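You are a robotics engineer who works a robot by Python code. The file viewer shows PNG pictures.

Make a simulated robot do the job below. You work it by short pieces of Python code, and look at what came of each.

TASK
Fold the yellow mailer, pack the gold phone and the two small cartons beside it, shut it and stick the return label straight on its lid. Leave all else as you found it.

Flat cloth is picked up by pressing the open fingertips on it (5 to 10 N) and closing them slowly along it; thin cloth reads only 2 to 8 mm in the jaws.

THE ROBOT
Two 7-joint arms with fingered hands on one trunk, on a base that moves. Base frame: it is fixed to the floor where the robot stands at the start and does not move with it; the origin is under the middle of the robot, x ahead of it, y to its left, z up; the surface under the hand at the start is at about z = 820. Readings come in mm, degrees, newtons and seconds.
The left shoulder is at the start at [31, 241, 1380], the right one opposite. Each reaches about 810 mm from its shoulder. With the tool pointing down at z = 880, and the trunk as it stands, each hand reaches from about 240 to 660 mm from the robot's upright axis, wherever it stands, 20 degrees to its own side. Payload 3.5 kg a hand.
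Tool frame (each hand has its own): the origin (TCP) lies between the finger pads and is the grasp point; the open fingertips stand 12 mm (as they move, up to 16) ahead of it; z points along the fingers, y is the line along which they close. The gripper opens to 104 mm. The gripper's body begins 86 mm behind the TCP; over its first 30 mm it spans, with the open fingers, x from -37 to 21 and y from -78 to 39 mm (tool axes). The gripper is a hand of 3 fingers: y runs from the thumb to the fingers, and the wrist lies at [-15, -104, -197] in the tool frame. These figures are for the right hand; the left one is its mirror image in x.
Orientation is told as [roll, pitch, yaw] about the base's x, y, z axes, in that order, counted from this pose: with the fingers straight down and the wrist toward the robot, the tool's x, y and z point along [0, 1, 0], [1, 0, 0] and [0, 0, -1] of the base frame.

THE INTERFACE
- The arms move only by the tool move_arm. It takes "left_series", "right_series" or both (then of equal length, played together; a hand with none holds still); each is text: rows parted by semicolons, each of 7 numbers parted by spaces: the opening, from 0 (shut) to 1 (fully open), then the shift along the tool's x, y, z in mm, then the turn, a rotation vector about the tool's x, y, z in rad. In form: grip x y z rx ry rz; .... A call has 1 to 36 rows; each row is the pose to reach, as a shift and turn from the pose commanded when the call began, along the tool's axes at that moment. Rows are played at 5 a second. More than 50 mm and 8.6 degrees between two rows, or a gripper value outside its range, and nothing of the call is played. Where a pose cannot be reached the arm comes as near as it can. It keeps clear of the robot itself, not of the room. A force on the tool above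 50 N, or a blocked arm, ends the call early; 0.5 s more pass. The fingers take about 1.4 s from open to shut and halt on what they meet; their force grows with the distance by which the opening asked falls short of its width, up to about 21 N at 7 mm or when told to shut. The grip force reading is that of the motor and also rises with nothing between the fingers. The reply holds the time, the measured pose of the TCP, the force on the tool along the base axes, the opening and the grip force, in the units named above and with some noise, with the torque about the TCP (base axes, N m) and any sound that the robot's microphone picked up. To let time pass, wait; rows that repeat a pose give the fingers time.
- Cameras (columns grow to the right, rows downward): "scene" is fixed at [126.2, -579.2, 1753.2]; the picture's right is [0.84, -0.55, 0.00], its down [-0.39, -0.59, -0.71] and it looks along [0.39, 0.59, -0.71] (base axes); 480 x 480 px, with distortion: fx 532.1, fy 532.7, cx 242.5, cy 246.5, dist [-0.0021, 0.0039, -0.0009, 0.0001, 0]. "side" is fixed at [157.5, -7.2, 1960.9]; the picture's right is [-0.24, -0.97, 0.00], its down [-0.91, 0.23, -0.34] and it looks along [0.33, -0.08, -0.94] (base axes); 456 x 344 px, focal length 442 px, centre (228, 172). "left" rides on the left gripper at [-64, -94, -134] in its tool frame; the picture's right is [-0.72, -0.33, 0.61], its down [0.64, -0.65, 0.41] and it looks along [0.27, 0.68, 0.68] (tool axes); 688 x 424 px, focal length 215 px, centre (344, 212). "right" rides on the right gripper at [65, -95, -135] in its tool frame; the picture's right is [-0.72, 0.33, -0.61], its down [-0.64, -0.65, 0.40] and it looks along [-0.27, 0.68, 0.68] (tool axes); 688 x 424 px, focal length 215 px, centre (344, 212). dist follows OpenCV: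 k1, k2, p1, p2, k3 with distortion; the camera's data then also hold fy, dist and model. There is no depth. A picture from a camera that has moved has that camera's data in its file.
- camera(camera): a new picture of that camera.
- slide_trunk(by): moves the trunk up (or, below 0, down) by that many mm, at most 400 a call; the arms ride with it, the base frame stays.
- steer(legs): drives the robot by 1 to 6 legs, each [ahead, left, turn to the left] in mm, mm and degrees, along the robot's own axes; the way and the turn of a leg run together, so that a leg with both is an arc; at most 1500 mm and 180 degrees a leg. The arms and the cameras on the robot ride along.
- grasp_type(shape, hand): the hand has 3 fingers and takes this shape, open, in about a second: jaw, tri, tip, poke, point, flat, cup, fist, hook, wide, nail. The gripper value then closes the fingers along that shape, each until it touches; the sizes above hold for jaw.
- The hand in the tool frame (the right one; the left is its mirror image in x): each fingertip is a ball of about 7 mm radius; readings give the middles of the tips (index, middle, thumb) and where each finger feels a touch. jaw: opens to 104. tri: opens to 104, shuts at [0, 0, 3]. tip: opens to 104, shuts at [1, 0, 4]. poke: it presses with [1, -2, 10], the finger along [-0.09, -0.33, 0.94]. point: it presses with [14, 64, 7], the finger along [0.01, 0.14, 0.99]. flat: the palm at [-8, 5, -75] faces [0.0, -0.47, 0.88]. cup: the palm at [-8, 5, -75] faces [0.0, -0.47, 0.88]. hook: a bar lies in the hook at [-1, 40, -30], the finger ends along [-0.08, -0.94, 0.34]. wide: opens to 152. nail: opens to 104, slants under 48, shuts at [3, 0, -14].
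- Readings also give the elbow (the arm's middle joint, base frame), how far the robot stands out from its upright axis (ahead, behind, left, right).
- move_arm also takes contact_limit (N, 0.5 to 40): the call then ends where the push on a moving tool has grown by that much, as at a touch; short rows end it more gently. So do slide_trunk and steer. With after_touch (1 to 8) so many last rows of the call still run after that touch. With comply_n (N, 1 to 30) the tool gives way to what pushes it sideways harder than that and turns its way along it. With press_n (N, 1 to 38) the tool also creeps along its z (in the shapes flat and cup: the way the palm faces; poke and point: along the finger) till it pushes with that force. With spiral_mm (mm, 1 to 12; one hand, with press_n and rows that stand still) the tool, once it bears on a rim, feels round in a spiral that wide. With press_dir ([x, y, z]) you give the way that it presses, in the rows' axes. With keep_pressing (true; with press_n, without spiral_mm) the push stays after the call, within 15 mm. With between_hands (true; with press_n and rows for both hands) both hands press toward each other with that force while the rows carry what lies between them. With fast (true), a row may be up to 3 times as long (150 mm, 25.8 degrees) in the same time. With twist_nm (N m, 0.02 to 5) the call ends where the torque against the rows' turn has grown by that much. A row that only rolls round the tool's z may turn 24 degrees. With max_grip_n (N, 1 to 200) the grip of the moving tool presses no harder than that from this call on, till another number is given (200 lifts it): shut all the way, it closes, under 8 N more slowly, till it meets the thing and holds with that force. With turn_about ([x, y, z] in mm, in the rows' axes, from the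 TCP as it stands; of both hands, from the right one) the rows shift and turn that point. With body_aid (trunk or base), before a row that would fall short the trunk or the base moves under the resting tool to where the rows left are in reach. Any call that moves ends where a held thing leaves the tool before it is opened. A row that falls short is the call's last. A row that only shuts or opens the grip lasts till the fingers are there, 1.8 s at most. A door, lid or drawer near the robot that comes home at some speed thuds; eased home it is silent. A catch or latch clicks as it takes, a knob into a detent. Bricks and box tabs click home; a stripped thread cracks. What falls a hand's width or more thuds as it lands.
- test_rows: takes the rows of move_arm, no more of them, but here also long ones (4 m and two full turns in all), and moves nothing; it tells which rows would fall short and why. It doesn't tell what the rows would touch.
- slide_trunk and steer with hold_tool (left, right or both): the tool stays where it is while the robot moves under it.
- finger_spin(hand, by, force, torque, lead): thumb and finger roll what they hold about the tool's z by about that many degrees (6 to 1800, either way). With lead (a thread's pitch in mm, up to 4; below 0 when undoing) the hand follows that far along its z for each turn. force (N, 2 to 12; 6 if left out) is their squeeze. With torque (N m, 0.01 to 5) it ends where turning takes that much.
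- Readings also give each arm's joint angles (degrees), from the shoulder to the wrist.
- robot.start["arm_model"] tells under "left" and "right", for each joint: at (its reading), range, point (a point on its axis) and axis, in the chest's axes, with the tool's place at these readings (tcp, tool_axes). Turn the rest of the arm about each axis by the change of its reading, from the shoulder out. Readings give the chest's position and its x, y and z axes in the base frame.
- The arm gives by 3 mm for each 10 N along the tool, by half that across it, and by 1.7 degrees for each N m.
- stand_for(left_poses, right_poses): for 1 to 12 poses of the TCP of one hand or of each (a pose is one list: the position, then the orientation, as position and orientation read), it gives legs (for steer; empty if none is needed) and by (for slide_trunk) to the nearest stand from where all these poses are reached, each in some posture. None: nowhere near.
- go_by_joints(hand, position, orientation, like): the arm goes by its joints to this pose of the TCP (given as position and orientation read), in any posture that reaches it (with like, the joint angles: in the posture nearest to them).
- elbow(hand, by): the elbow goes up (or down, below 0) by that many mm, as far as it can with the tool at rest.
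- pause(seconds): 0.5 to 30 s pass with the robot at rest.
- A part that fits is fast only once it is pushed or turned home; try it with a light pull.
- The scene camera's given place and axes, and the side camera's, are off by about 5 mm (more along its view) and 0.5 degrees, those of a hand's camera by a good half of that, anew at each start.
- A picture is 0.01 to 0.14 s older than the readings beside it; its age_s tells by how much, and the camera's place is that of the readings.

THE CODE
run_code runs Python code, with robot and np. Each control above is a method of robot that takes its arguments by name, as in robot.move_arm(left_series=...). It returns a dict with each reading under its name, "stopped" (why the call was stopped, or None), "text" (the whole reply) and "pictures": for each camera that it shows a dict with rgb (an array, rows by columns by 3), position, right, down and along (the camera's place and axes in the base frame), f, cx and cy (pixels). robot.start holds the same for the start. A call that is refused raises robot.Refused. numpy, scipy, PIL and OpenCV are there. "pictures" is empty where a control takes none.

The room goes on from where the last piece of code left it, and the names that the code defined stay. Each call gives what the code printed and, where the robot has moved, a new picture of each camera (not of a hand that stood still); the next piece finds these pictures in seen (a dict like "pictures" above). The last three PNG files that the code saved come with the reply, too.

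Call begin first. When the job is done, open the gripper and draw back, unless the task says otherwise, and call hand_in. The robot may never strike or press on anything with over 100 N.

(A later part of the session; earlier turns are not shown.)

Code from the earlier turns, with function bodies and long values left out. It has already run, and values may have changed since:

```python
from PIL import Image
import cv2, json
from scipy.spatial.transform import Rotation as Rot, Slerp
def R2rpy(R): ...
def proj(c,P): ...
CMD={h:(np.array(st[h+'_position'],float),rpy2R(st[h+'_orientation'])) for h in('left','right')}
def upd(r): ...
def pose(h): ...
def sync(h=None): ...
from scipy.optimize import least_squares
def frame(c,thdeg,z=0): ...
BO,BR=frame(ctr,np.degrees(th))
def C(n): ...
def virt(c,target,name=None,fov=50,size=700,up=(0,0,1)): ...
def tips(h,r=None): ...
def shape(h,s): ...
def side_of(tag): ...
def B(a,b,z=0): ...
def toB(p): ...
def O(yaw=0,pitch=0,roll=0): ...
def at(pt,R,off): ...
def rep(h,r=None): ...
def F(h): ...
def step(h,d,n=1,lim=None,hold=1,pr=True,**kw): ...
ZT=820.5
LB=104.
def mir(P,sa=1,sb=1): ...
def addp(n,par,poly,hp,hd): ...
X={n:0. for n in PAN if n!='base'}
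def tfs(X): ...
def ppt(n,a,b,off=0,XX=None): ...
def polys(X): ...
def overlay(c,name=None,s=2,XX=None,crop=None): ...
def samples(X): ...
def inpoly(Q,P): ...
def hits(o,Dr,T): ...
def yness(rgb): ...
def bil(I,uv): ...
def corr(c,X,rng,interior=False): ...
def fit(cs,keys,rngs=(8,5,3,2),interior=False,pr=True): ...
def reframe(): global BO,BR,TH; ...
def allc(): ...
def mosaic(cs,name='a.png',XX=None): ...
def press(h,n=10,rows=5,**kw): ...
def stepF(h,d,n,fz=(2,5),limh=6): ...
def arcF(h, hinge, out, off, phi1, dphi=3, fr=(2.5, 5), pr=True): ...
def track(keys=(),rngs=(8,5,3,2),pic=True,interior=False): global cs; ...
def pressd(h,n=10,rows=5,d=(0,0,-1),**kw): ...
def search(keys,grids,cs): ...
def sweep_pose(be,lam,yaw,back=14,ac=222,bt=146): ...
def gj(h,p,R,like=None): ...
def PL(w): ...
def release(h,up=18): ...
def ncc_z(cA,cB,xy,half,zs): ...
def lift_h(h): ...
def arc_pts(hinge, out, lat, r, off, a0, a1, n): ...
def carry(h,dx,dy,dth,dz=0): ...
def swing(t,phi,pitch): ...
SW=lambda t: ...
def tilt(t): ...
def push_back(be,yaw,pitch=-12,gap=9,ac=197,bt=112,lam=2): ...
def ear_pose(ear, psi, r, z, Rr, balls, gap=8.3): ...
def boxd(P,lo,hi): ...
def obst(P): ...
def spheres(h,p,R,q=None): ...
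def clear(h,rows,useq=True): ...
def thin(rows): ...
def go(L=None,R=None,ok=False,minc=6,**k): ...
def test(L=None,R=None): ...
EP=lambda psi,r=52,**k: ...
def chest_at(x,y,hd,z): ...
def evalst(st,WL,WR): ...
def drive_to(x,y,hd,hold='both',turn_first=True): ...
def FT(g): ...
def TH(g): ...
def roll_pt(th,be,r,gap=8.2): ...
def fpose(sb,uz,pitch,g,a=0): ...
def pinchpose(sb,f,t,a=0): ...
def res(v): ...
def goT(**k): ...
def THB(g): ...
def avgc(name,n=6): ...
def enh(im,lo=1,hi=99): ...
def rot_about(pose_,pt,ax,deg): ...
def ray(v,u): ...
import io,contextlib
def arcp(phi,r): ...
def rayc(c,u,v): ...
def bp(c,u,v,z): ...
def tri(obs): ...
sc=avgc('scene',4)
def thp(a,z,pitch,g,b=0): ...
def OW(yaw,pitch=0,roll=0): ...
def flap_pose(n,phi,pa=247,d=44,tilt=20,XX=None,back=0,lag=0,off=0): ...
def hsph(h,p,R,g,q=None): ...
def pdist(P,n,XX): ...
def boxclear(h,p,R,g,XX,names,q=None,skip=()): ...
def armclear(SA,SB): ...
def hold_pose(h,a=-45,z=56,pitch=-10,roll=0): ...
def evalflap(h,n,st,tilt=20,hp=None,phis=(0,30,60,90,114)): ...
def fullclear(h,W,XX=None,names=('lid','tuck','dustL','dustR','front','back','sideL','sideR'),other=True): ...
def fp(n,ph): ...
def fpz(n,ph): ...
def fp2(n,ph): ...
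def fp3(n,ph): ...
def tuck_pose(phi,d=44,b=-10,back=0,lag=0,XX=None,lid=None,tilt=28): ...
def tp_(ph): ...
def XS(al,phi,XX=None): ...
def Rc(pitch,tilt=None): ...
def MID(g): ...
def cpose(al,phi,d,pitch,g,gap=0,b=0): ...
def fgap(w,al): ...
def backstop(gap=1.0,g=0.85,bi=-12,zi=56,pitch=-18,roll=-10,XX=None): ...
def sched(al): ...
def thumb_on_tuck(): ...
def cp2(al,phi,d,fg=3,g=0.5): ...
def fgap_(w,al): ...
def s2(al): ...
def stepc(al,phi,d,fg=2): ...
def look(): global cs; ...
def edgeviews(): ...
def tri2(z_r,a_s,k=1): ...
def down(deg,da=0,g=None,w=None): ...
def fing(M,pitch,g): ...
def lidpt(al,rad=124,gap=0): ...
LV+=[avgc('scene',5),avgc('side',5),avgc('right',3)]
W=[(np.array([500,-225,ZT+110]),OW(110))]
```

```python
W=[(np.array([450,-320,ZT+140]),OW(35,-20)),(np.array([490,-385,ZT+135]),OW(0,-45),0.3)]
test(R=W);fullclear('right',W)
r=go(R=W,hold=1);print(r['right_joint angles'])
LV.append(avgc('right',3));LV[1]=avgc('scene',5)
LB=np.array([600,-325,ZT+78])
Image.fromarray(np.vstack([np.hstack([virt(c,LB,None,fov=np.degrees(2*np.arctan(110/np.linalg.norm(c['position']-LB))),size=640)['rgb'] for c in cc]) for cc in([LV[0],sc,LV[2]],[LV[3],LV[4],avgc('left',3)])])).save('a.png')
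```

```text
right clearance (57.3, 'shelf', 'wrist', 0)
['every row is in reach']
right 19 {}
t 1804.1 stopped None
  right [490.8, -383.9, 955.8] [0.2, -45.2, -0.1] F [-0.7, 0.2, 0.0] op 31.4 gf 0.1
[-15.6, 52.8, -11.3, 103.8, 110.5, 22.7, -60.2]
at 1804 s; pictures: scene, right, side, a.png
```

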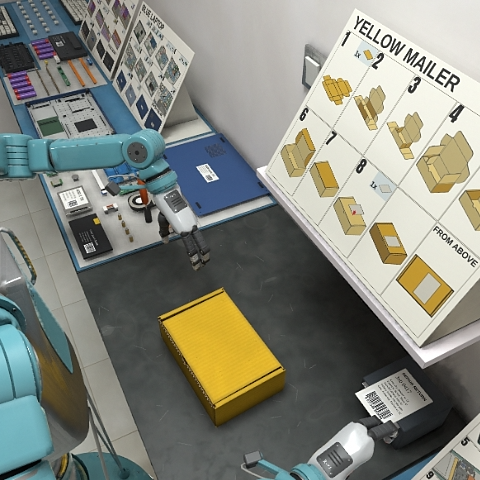

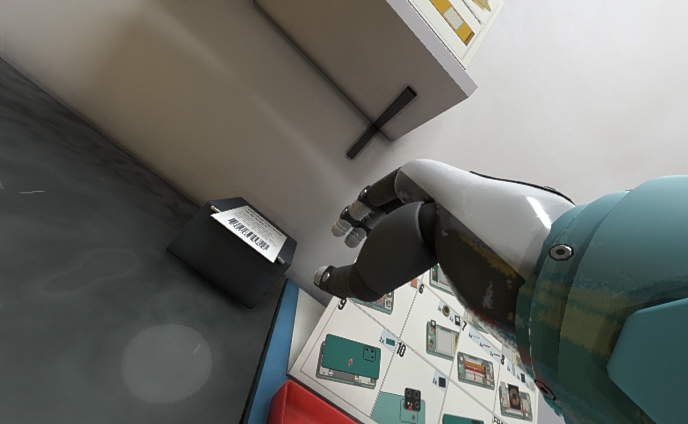

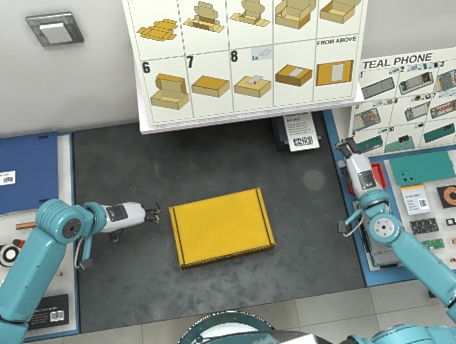

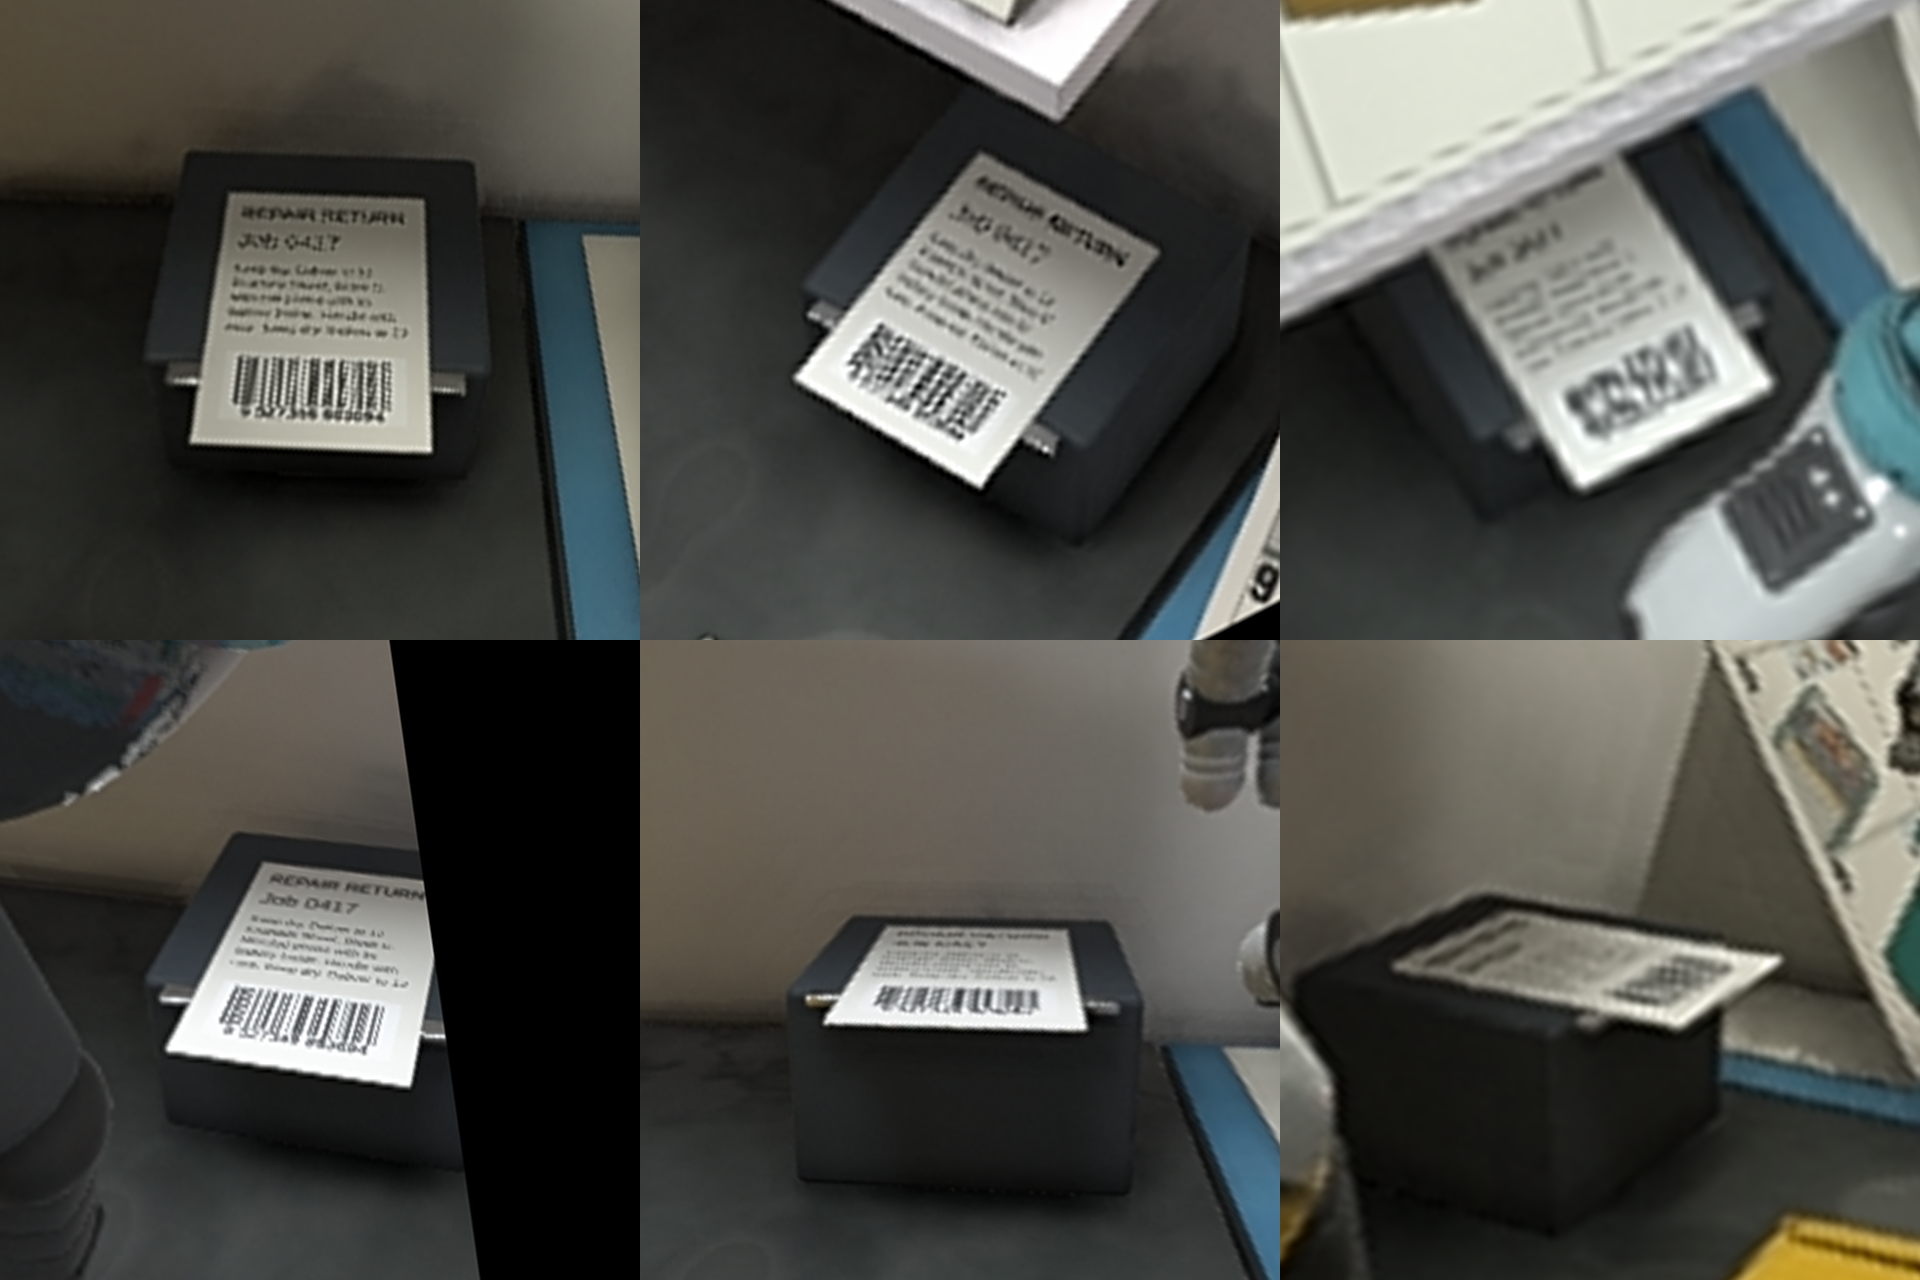

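```python
VV=[virt(c,LB,None,fov=np.degrees(2*np.arctan(110/np.linalg.norm(c['position']-LB))),size=640) for c in[LV[0],sc,LV[2],LV[3],LV[4],avgc('left',1)]]
obs={'FL':{0:(190,442),1:(154,378),2:(300,491),3:(166,411),4:(184,384),5:(403,391)},
'FR':{0:(432,452),1:(342,488),2:(497,384),3:(411,448),4:(447,390),5:(503,318)},
'BL':{0:(227,193),1:(339,153),3:(262,222),4:(245,286),5:(112,326)},
'BR':{0:(425,198),1:(520,246),4:(433,289)},
'barL':{0:(167,384),1:(167,317),3:(160,360),4:(166,361),5:(305,384)},
'barR':{0:(466,392),1:(412,454),4:(478,369)},
'prTL':{0:(146,357),1:(163,282),3:(147,340),4:(149,352),5:(275,392)},
'prBL':{4:(158,540),5:(268,592),3:(165,478)}}
LC={}
for k,o in obs.items():
    P=tri([(VV[i],*uv) for i,uv in o.items()]);LC[k]=P
    print(k,P.round(1),[round(float(np.linalg.norm(np.cross(P-VV[i]['position'],rayc(VV[i],*uv)))),1) for i,uv in o.items()])
for a,b in(('FL','FR'),('BL','BR'),('FL','BL'),('FR','BR'),('barL','barR')):
    d=LC[b]-LC[a];print(a,b,np.linalg.norm(d).round(1),np.degrees(np.arctan2(d[1],d[0])).round(1))
```

```text
FL [ 553.6 -283.6  894.3] [2.4, 1.9, 0.6, 1.0, 1.4, 1.9]
FR [ 546.7 -359.9  894.9] [2.4, 2.0, 1.1, 1.5, 1.5, 1.5]
BL [ 666.3 -294.3  895.5] [2.7, 2.3, 1.1, 1.6, 1.5]
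BR [ 663.4 -371.2  893.2] [2.2, 0.5, 2.7]
barL [ 579.9 -274.4  892.7] [1.4, 1.6, 1.0, 1.7, 2.8]
barR [ 573.5 -374.1  889.4] [1.4, 1.1, 0.6]
prTL [ 589.7 -267.   892.8] [2.0, 1.4, 0.9, 2.0, 1.5]
prBL [ 590.  -266.   822.1] [2.3, 1.9, 1.3]
FL FR 76.6 -95.1
BL BR 76.9 -92.2
FL BL 113.3 -5.4
FR BR 117.2 -5.5
barL barR 100.0 -93.6
at 1804 s; pictures: none, as the robot has not moved
```

```python
LY=-5.3;LU=np.array([np.cos(np.radians(LY)),np.sin(np.radians(LY)),0]);LVv=np.array([-LU[1],LU[0],0])
LF=np.array([550.2,-321.8,894.6])
RL=OW(LY,-60)
PG=LF+LU*11.5+LVv*1.0+[0,0,2.0]
W=[(PG-LU*70+[0,0,35],OW(LY,-52),0.3),(PG-LU*45,RL)]
test(R=W+[(PG,)]);fullclear('right',W+[(PG,)])
r=go(R=W,mm=15,hold=2);print(r['right_joint angles'],r['right_elbow'],tips('right'))
rr=avgc('right',3)
v=virt(rr,LF,None,fov=50,size=800);v2=virt(avgc('left',3),LF,None,fov=22,size=800)
for vv in(v,v2):
    for k in('FL','FR','BL','BR','barL'):
        u=proj(vv,LC[k]);cv2.circle(vv['rgb'],(int(u[0]),int(u[1])),3,(255,0,0),-1)
Image.fromarray(np.hstack([v['rgb'],v2['rgb']])).save('a.png')
```

```text
right clearance (20.0, 'table', 'wrist', 3)
['every row is in reach']
right 15 {'printer': (13, 'fing0.00', 14)}
t 1806.3 stopped None
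  right [517.8, -315.4, 895.8] [0.6, -60.0, -6.0] F [0.1, 0.7, 0.1] op 31.4 gf 0.0
[0.1, 32.9, -29.3, 80.2, 72.8, 43.5, -37.4] [68.8, -388.2, 1050.3] [[ 532.3 -310.8  912.8]
 [ 532.2 -328.3  913.4]
 [ 508.9 -314.9  873.6]]
at 1806 s; pictures: scene, right, side, a.png
```

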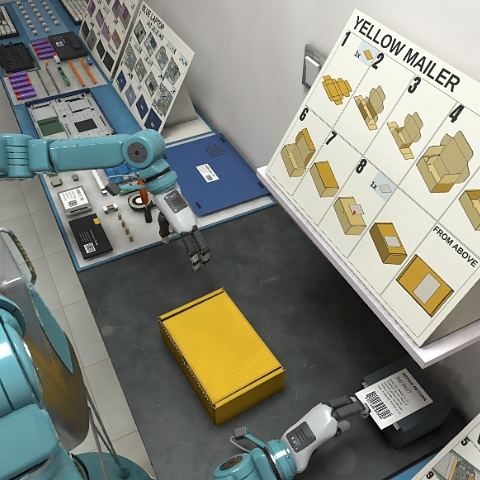

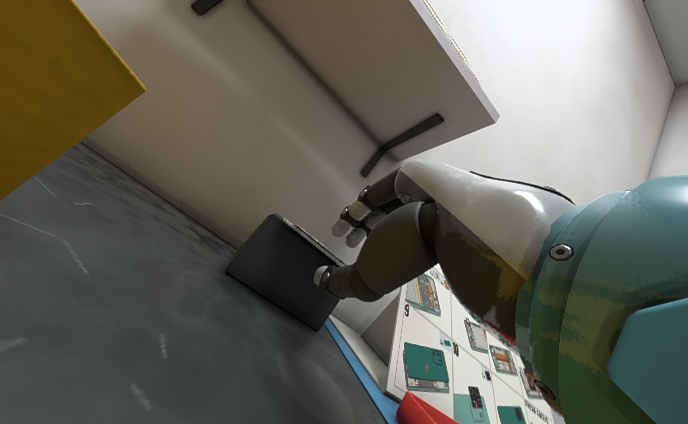

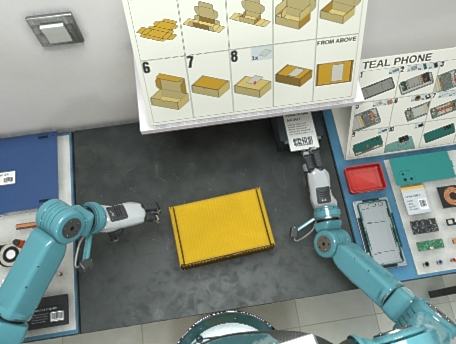

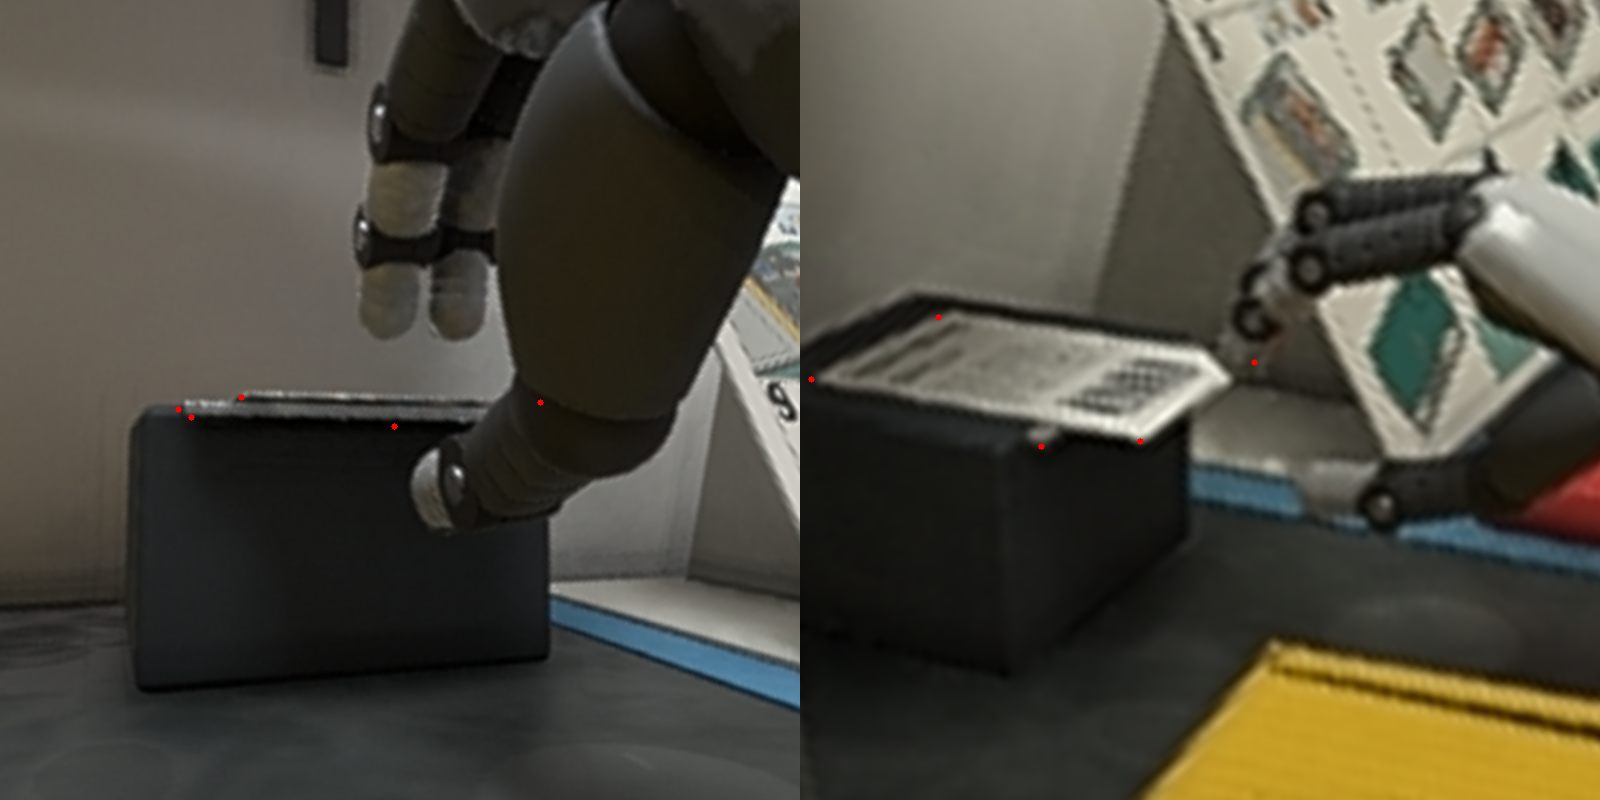

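```python
def lview(name='a.png',tg=None):
    tg=LF if tg is None else tg
    out=[]
    for n,fov in(('right',50),('left',22)): out.append(virt(avgc(n,2),tg,None,fov=fov,size=700)['rgb'])
    o2=[virt(avgc(n,3),tg+LU*30,None,fov=12,size=700)['rgb'] for n in('scene','side')]
    Image.fromarray(np.vstack([np.hstack(out),np.hstack(o2)])).save(name)
r=go(R=[(PG-LU*1.0+[0,0,0.5],)],mm=5,contact_limit=2,hold=1,quiet=True)
r=go(R=[(None,None,0.2),(None,None,0.12)],hold=3,max_grip_n=8);print(tips('right'),r.get('right_touch'))
lview()
```

```text
t 1811.0 stopped None
  right [562.2, -320.2, 898.0] [0.4, -60.1, -5.9] F [0.2, -0.9, -0.6] op 12.1 gf 0.0
[[ 573.7 -315.4  908.3]
 [ 571.8 -332.5  906.9]
 [ 557.6 -319.6  885.2]] None
at 1811 s; pictures: scene, right, side, a.png
```

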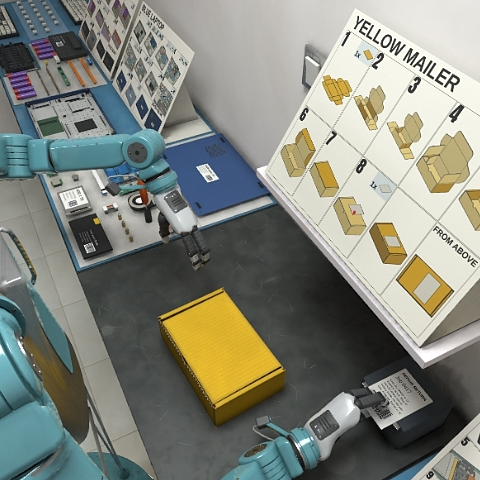

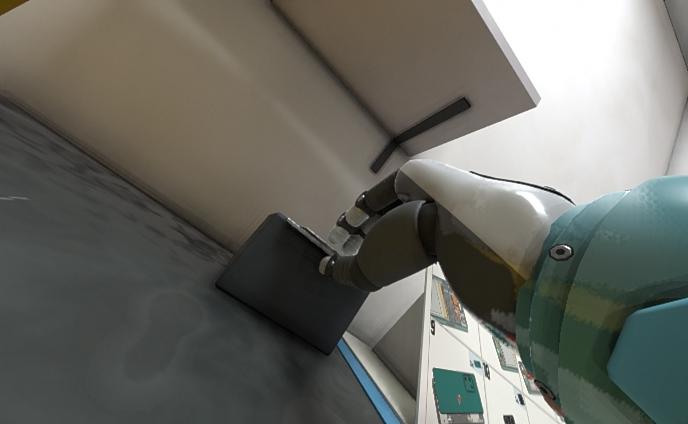

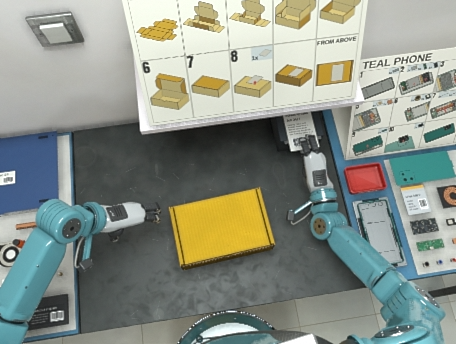

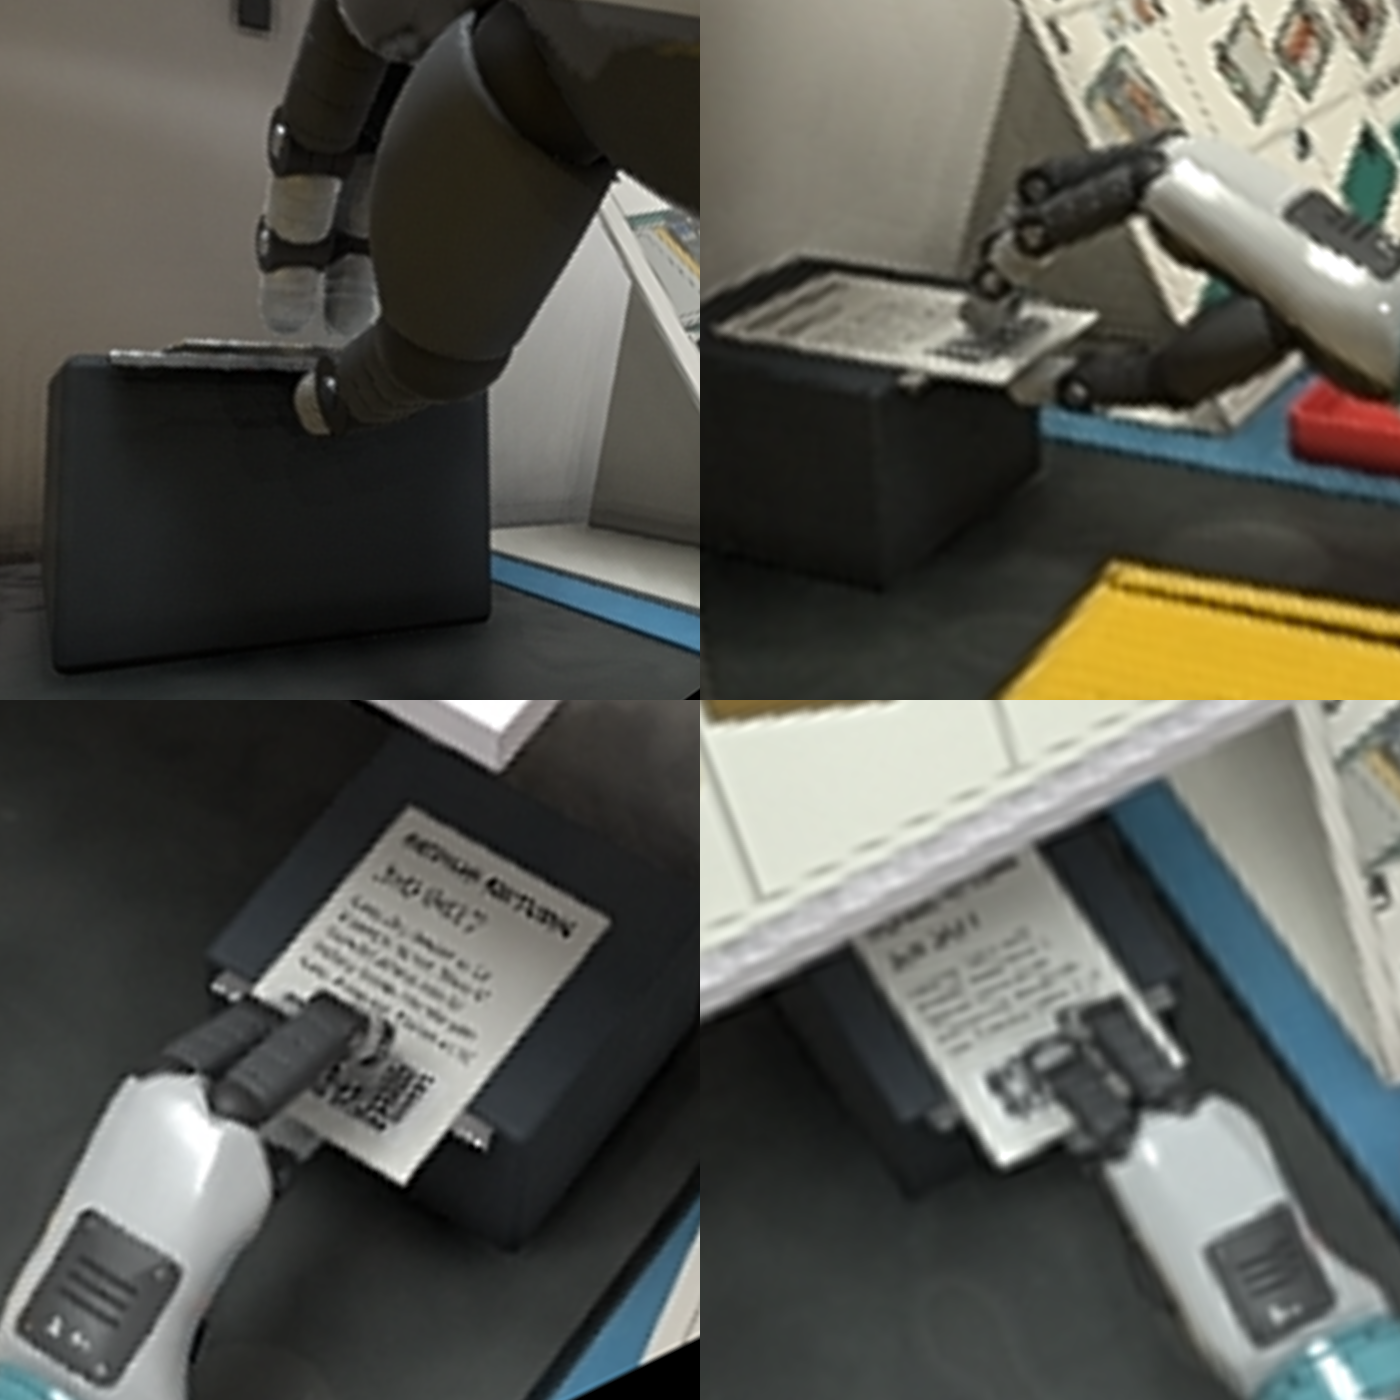

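```python
r=go(R=[(CMD['right'][0]+LU*1.0+[0,0,-0.7],None,0.05),(None,None,0.0)],hold=6,max_grip_n=10);print(tips('right'),r.get('right_touch'),r['right_mean force'])
for i in range(4):
    r=goT(R=[(CMD['right'][0]+[0,0,2.5]-LU*1.0,)],hold=2,quiet=True);print(r['right_mean force'],r['right_opening'],r['right_finger_force'],r.get('right_touch'))
    if r['stopped'] or np.linalg.norm(r['right_mean force'])>8: break
lview()
```

```text
t 1813.5 stopped None
  right [561.7, -320.6, 897.4] [0.4, -60.4, -6.0] F [0.4, 0.4, 1.1] op 2.1 gf 10.4
[[ 568.6 -315.6  900.4]
 [ 567.6 -331.9  902.8]
 [ 560.2 -320.4  890.8]] [[6.4, 2.2, 5.8], [-13.9, 3.8, 10.9], [0.5, -6.8, -9.9]] [0.26, 0.06, 2.14]
[0.86, 0.01, 1.43] 2.3 10.1 [[4.1, 1.9, 6.0], [-14.0, 3.2, 9.1], [0.3, -7.4, -8.9]]
[0.96, 0.08, 0.91] 2.3 9.8 [[4.9, 2.6, 6.1], [-13.1, 2.7, 8.3], [-0.9, -6.7, -8.9]]
[0.99, -0.14, 1.5] 2.3 10.1 [[4.8, 2.7, 5.9], [-13.6, 3.2, 7.9], [0.0, -6.6, -8.2]]
[0.48, 0.03, 1.61] 2.2 9.9 [[5.1, 2.1, 6.2], [-12.4, 1.8, 5.7], [0.0, -4.6, -7.1]]
at 1817 s; pictures: scene, right, side, a.png
```

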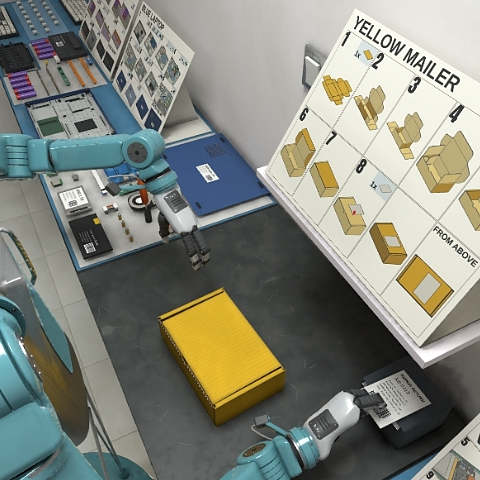

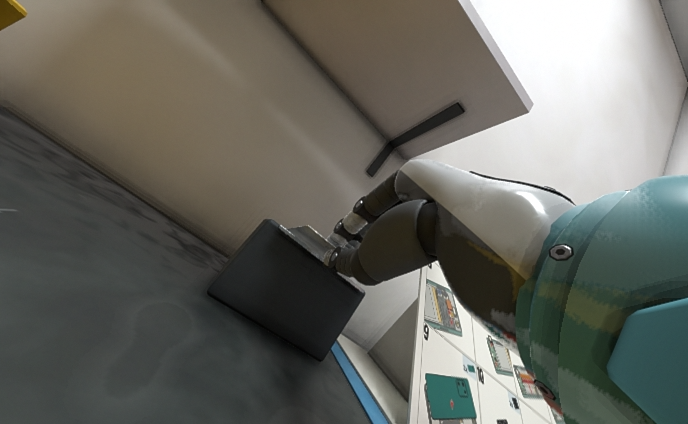

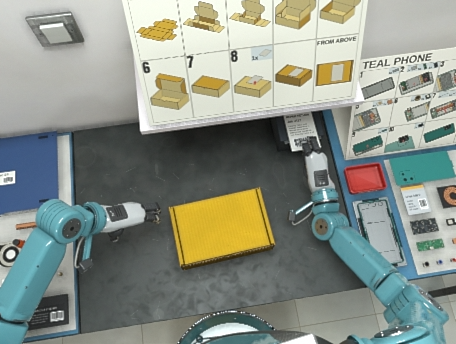

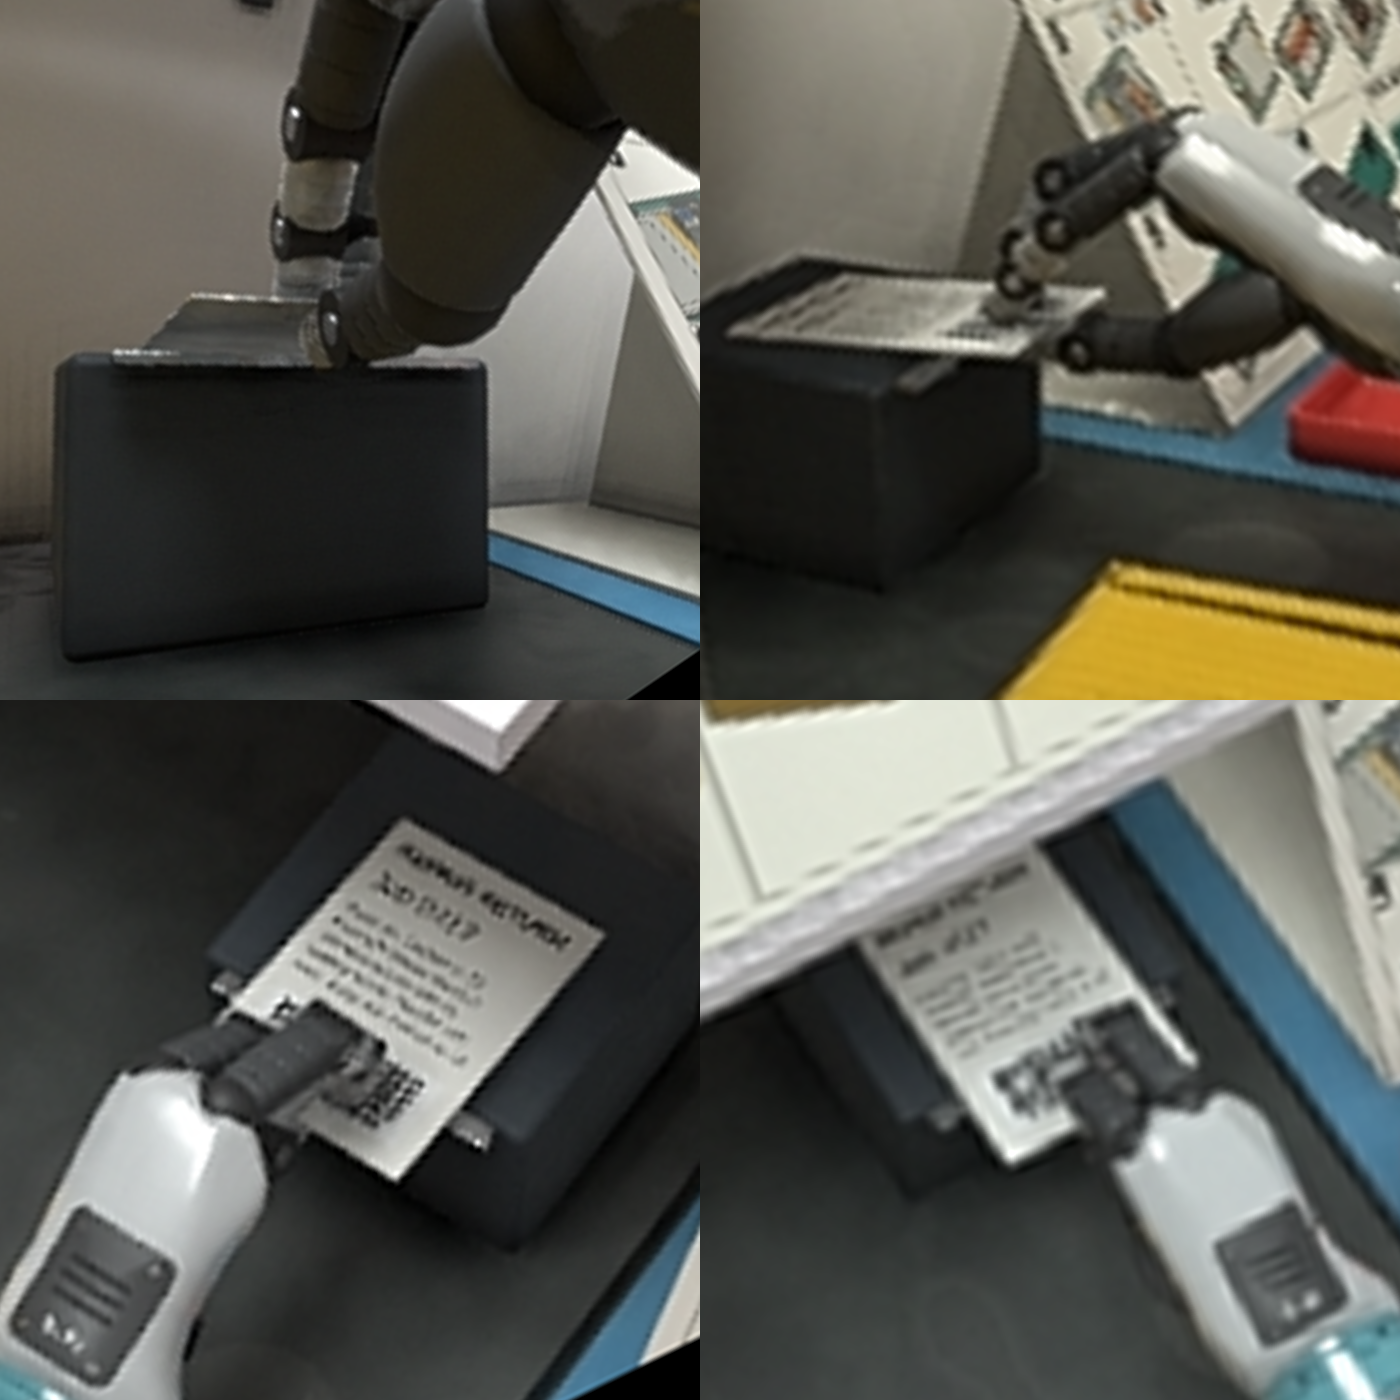

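```python
p0=CMD['right'][0].copy()
for i in range(1,7):
    r=goT(R=[(p0+[0,0,8*i]-LU*1.0*i,OW(LY,-60-2.0*i))],mm=3,hold=2,quiet=True);print(i,r['right_mean force'],r['right_opening'],r['right_finger_force'],r.get('right_touch'))
    if r['stopped'] or np.linalg.norm(r['right_mean force'])>8: break
lview(tg=LF+[0,0,35])
```

```text
1 [0.08, 0.02, 0.41] 1.4 10.1 [[5.0, 0.0, 4.8], [-11.2, 1.4, 4.9], [0.1, -1.7, 0.4]]
2 [-0.05, 0.2, 0.21] 1.4 10.4 [[4.8, -0.5, 4.5], [-10.9, 0.2, 4.0], [-0.6, -0.7, 1.1]]
3 [-0.22, -0.13, -0.31] 1.5 9.9 [[4.9, 0.5, 3.8], [-11.1, 1.1, 3.0], [-0.4, -0.5, 0.0]]
4 [-0.32, -0.2, -0.06] 0.7 10.1 [[6.3, -0.1, 3.0], [-12.4, 1.4, 2.9], [0.2, -1.0, 2.0]]
5 [0.13, 0.04, -0.02] 0.7 9.5 [[5.7, -0.5, 3.1], [-12.2, 1.8, 3.6], [0.0, -0.6, 2.7]]
6 [0.17, -0.33, 0.09] 0.7 9.8 [[6.1, -1.4, 3.1], [-11.7, 1.1, 2.9], [-0.3, -1.1, 1.3]]
at 1824 s; pictures: scene, right, side, a.png
```

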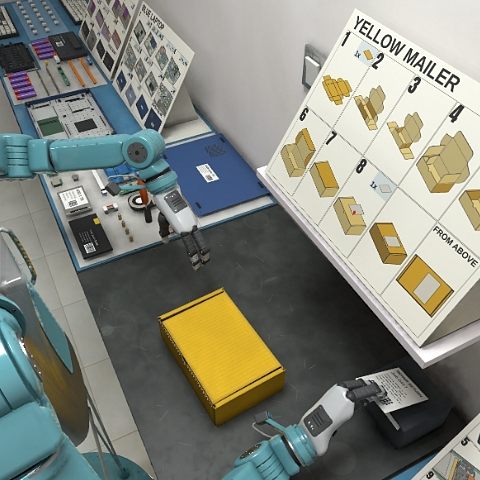

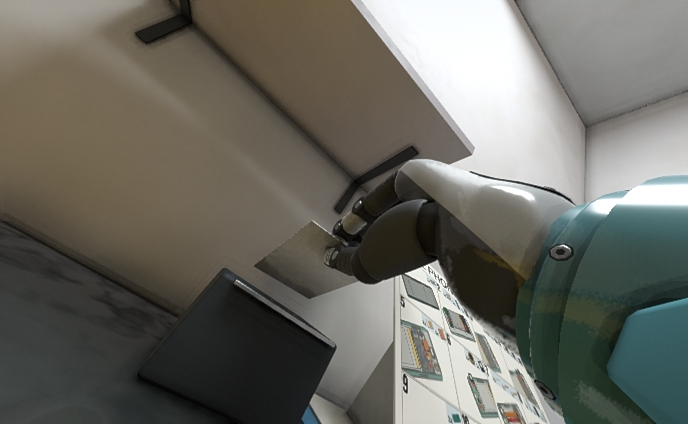

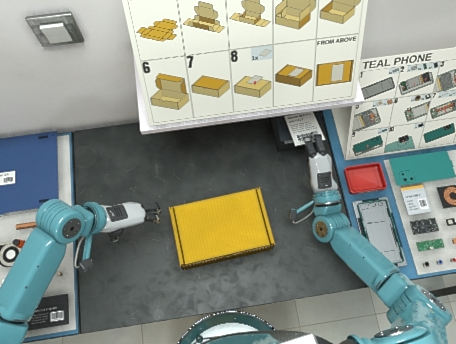

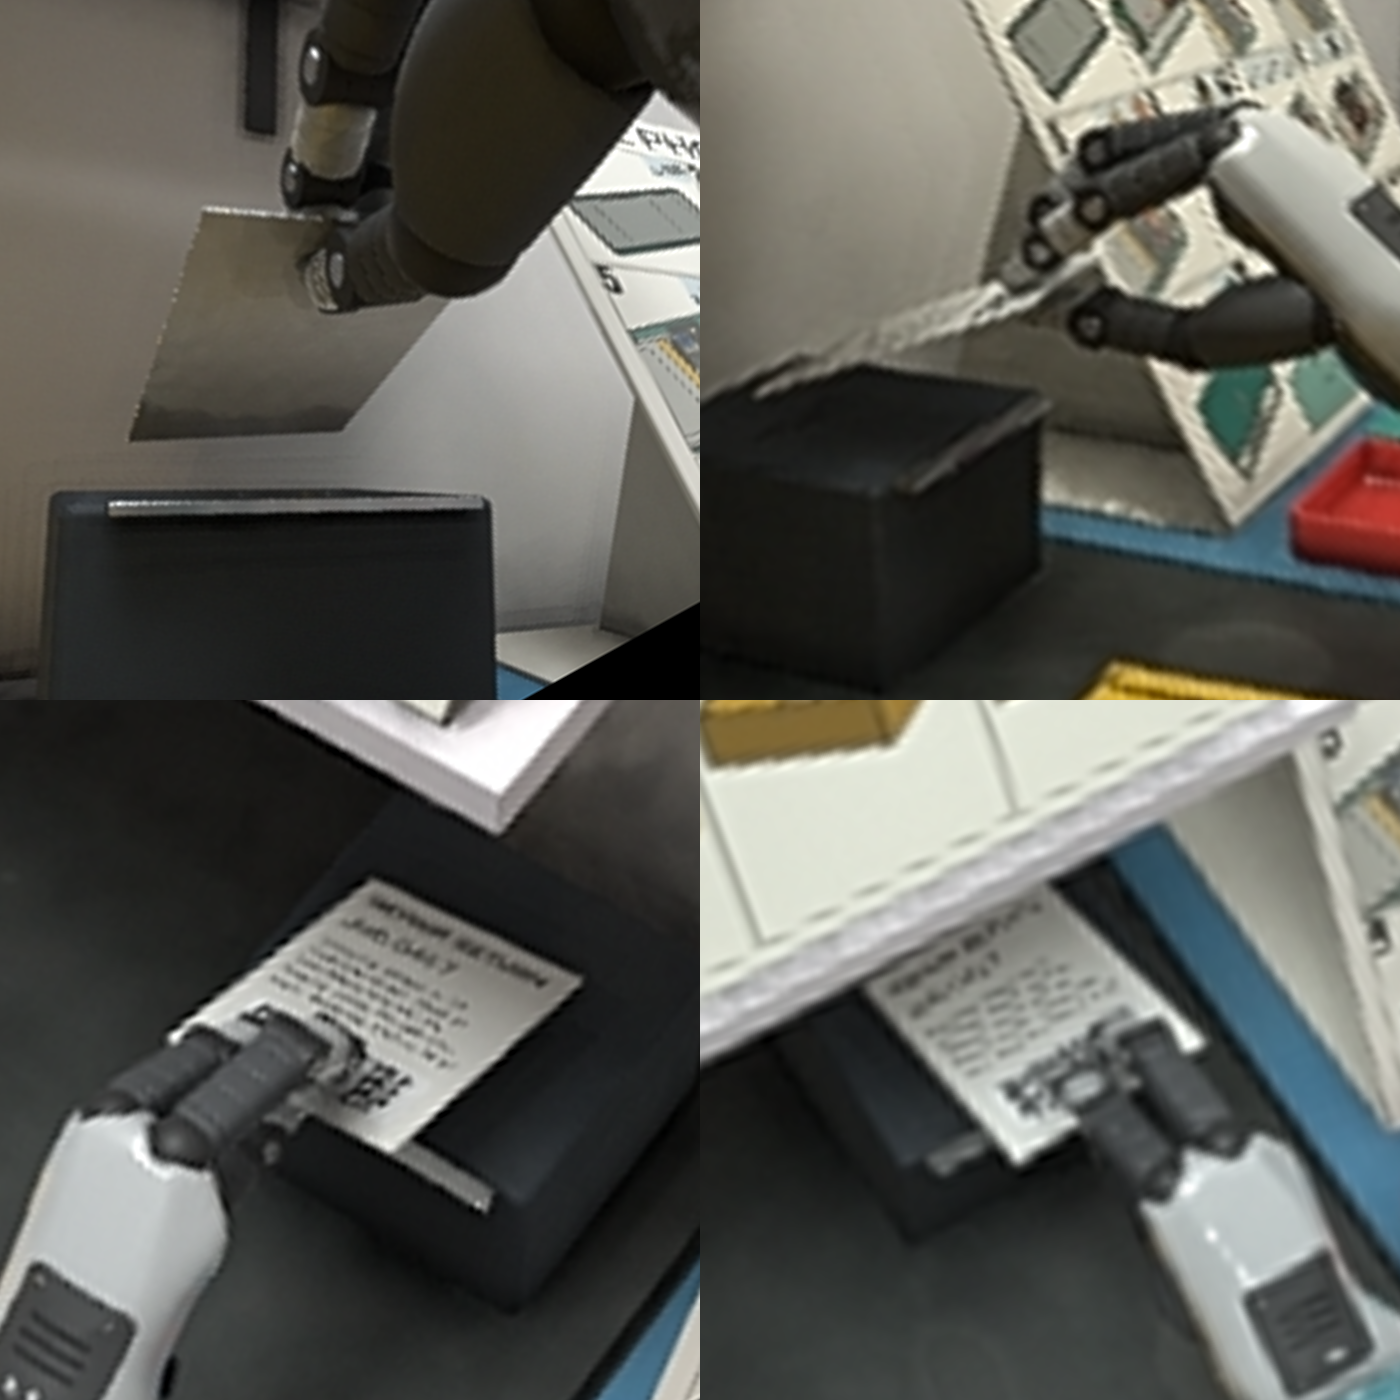

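```python
tg=LF+[0,0,35]
V4=[virt(avgc(n,1),tg,None,fov=fov,size=700) for n,fov in(('right',50),('left',22))]+[virt(avgc(n,1),tg+LU*30,None,fov=12,size=700) for n in('scene','side')]
LW,LL=76.2,114.3
CORN={'FL':np.array([0,LW/2,0]),'FR':np.array([0,-LW/2,0]),'BL':np.array([LL,LW/2,0]),'BR':np.array([LL,-LW/2,0])}
def fitlab(ob,P0_,R0_):
    def f(v):
        Rr=R0_@Rot.from_rotvec(v[3:]).as_matrix();out=[]
        for c,k,uv,w in ob:
            d=rayc(c,*uv);P=v[:3]+Rr@CORN[k];out.append(np.cross(P-c['position'],d)*w)
        return np.concatenate(out)
    s=least_squares(f,np.r_[P0_,0,0,0]);print('res',np.linalg.norm(s.fun.reshape(-1,3),axis=1).round(1))
    return s.x[:3],R0_@Rot.from_rotvec(s.x[3:]).as_matrix()
ob=[(V4[0],'FL',(203,208),1),(V4[0],'BL',(130,441),1),(V4[0],'BR',(341,430),1),(V4[2],'FL',(168,339),.6),(V4[2],'FR',(384,457),.6),(V4[2],'BL',(371,180),.6),(V4[2],'BR',(583,279),.6),(V4[3],'FL',(316,466),.5),(V4[3],'FR',(505,346),.5),(V4[1],'BL',(52,397),.5)]
LP,LR=fitlab(ob,LF+[-10,0,60],Rot.from_euler('xyz',[0,20,-5],degrees=True).as_matrix())
p,R=pose('right');LPt,LRt=R.T@(LP-p),R.T@LR
print(LP,Rot.from_matrix(LR).as_euler('xyz',degrees=True),LPt,LRt.round(3))
r=go(R=[(CMD['right'][0]+[0,0,8],),(CMD['right'][0]-LU*70+[0,0,8],)],mm=10,hold=1);print(r.get('right_touch'))
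```

```text
res [0.5 0.9 0.9 1.1 0.4 0.3 0.2 1.  0.7 0.5]
[ 540.4 -321.8  957. ] [-4.4 22.  -5.2] [ -2.6   0.9 -12.1] [[ 0.   1.   0.1]
 [-0.1 -0.1  1. ]
 [ 1.  -0.   0.1]]
t 1825.8 stopped None
  right [483.4, -313.7, 960.8] [-0.7, -72.2, -4.7] F [-0.3, 0.2, -0.2] op 0.8 gf 10.5
[[6.2, -0.8, 3.4], [-10.7, -0.3, 2.5], [1.1, -0.8, 2.3]]
at 1826 s; pictures: scene, right, side
```

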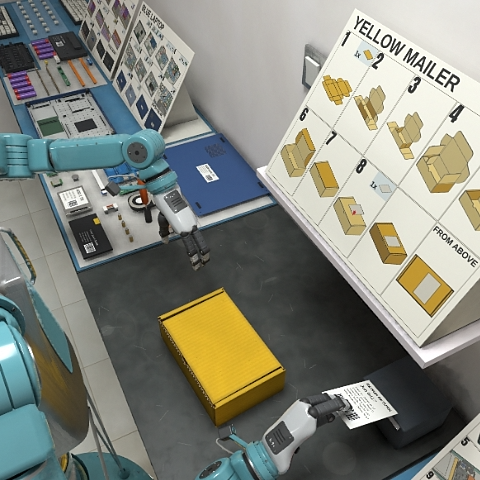

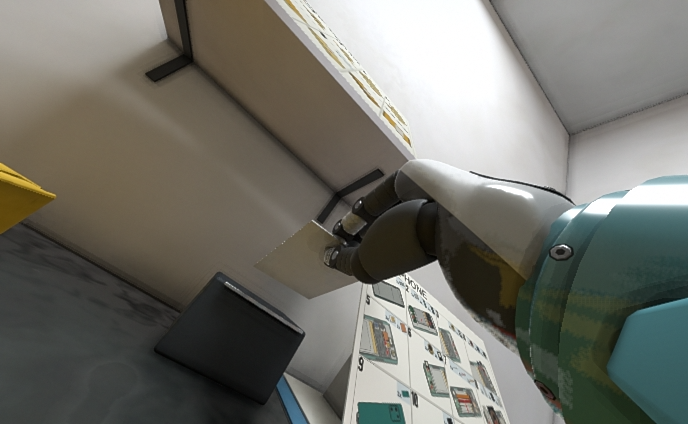

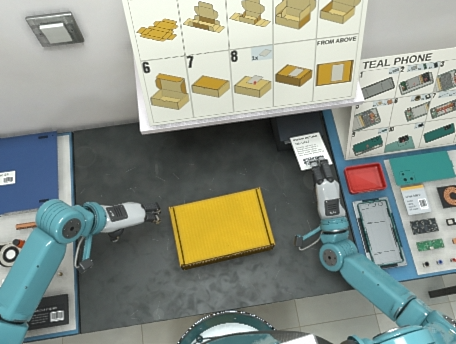

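```python
r=go(R=[(np.array([420,-305,ZT+165]),)],mm=14,quiet=True)
r=drive_to(-120,4,-10,hold='both');sync()
def lab2tool(Pn,Rl): Rt=Rl@LRt.T;return (Pn-Rt@LPt,Rt)
def labpose(af,b,zf,tilt,yaw=0,roll=0):
    Rl=BR@Rot.from_euler('xyz',[roll,tilt,yaw],degrees=True).as_matrix();return lab2tool(B(af,b,zf)-Rl@[LL,0,0],Rl)
H1=labpose(58,-18,95,24);print(toB(H1[0]),R2rpy(H1[1]))
W=[(np.array([H1[0][0]+15,-290,ZT+170]),H1[1]),(H1[0]+[15,0,25],),H1]
H2=labpose(58,-18,74,24);H3=(H2[0]+[0,0,-16],OW(TH,-62))
test(R=W+[H2,H3,(H3[0]-BR@[45,0,0],)]);fullclear('right',W+[H2,H3])
PINR=O(-85,0,10)
test(L=[(B(30,60,150),PINR,0.3),(B(50,-18,120),),(B(50,-18,84),)])
```

```text
None [-116.1, 7.0, -10.1] [-97.4, 1.1, 1315.4] []
left [45.6, 37.5, -39.2, 78.5, 78.2, -70.7, -48.1] [172.4, 372.0, 1143.2]
right [16.7, 24.9, -37.7, 76.6, 62.9, 41.3, -34.7] [-52.3, -365.2, 1047.7]
[-35.3 -15.4 136.6] [ 11.6 -69.3 -14.1]
right clearance (31.5, 'table', 'wrist', 8)
['every row is in reach']
right 29 {'lid': (11, 'thumb0.25', 28), 'tuck': (11, 'thumb0.25', 28), 'front': (8, 'thumb0.45', 28)}
left clearance (90.8, 'shelf', 'wrist', 6)
['every row is in reach']
at 1832 s; pictures: scene, right, side
```

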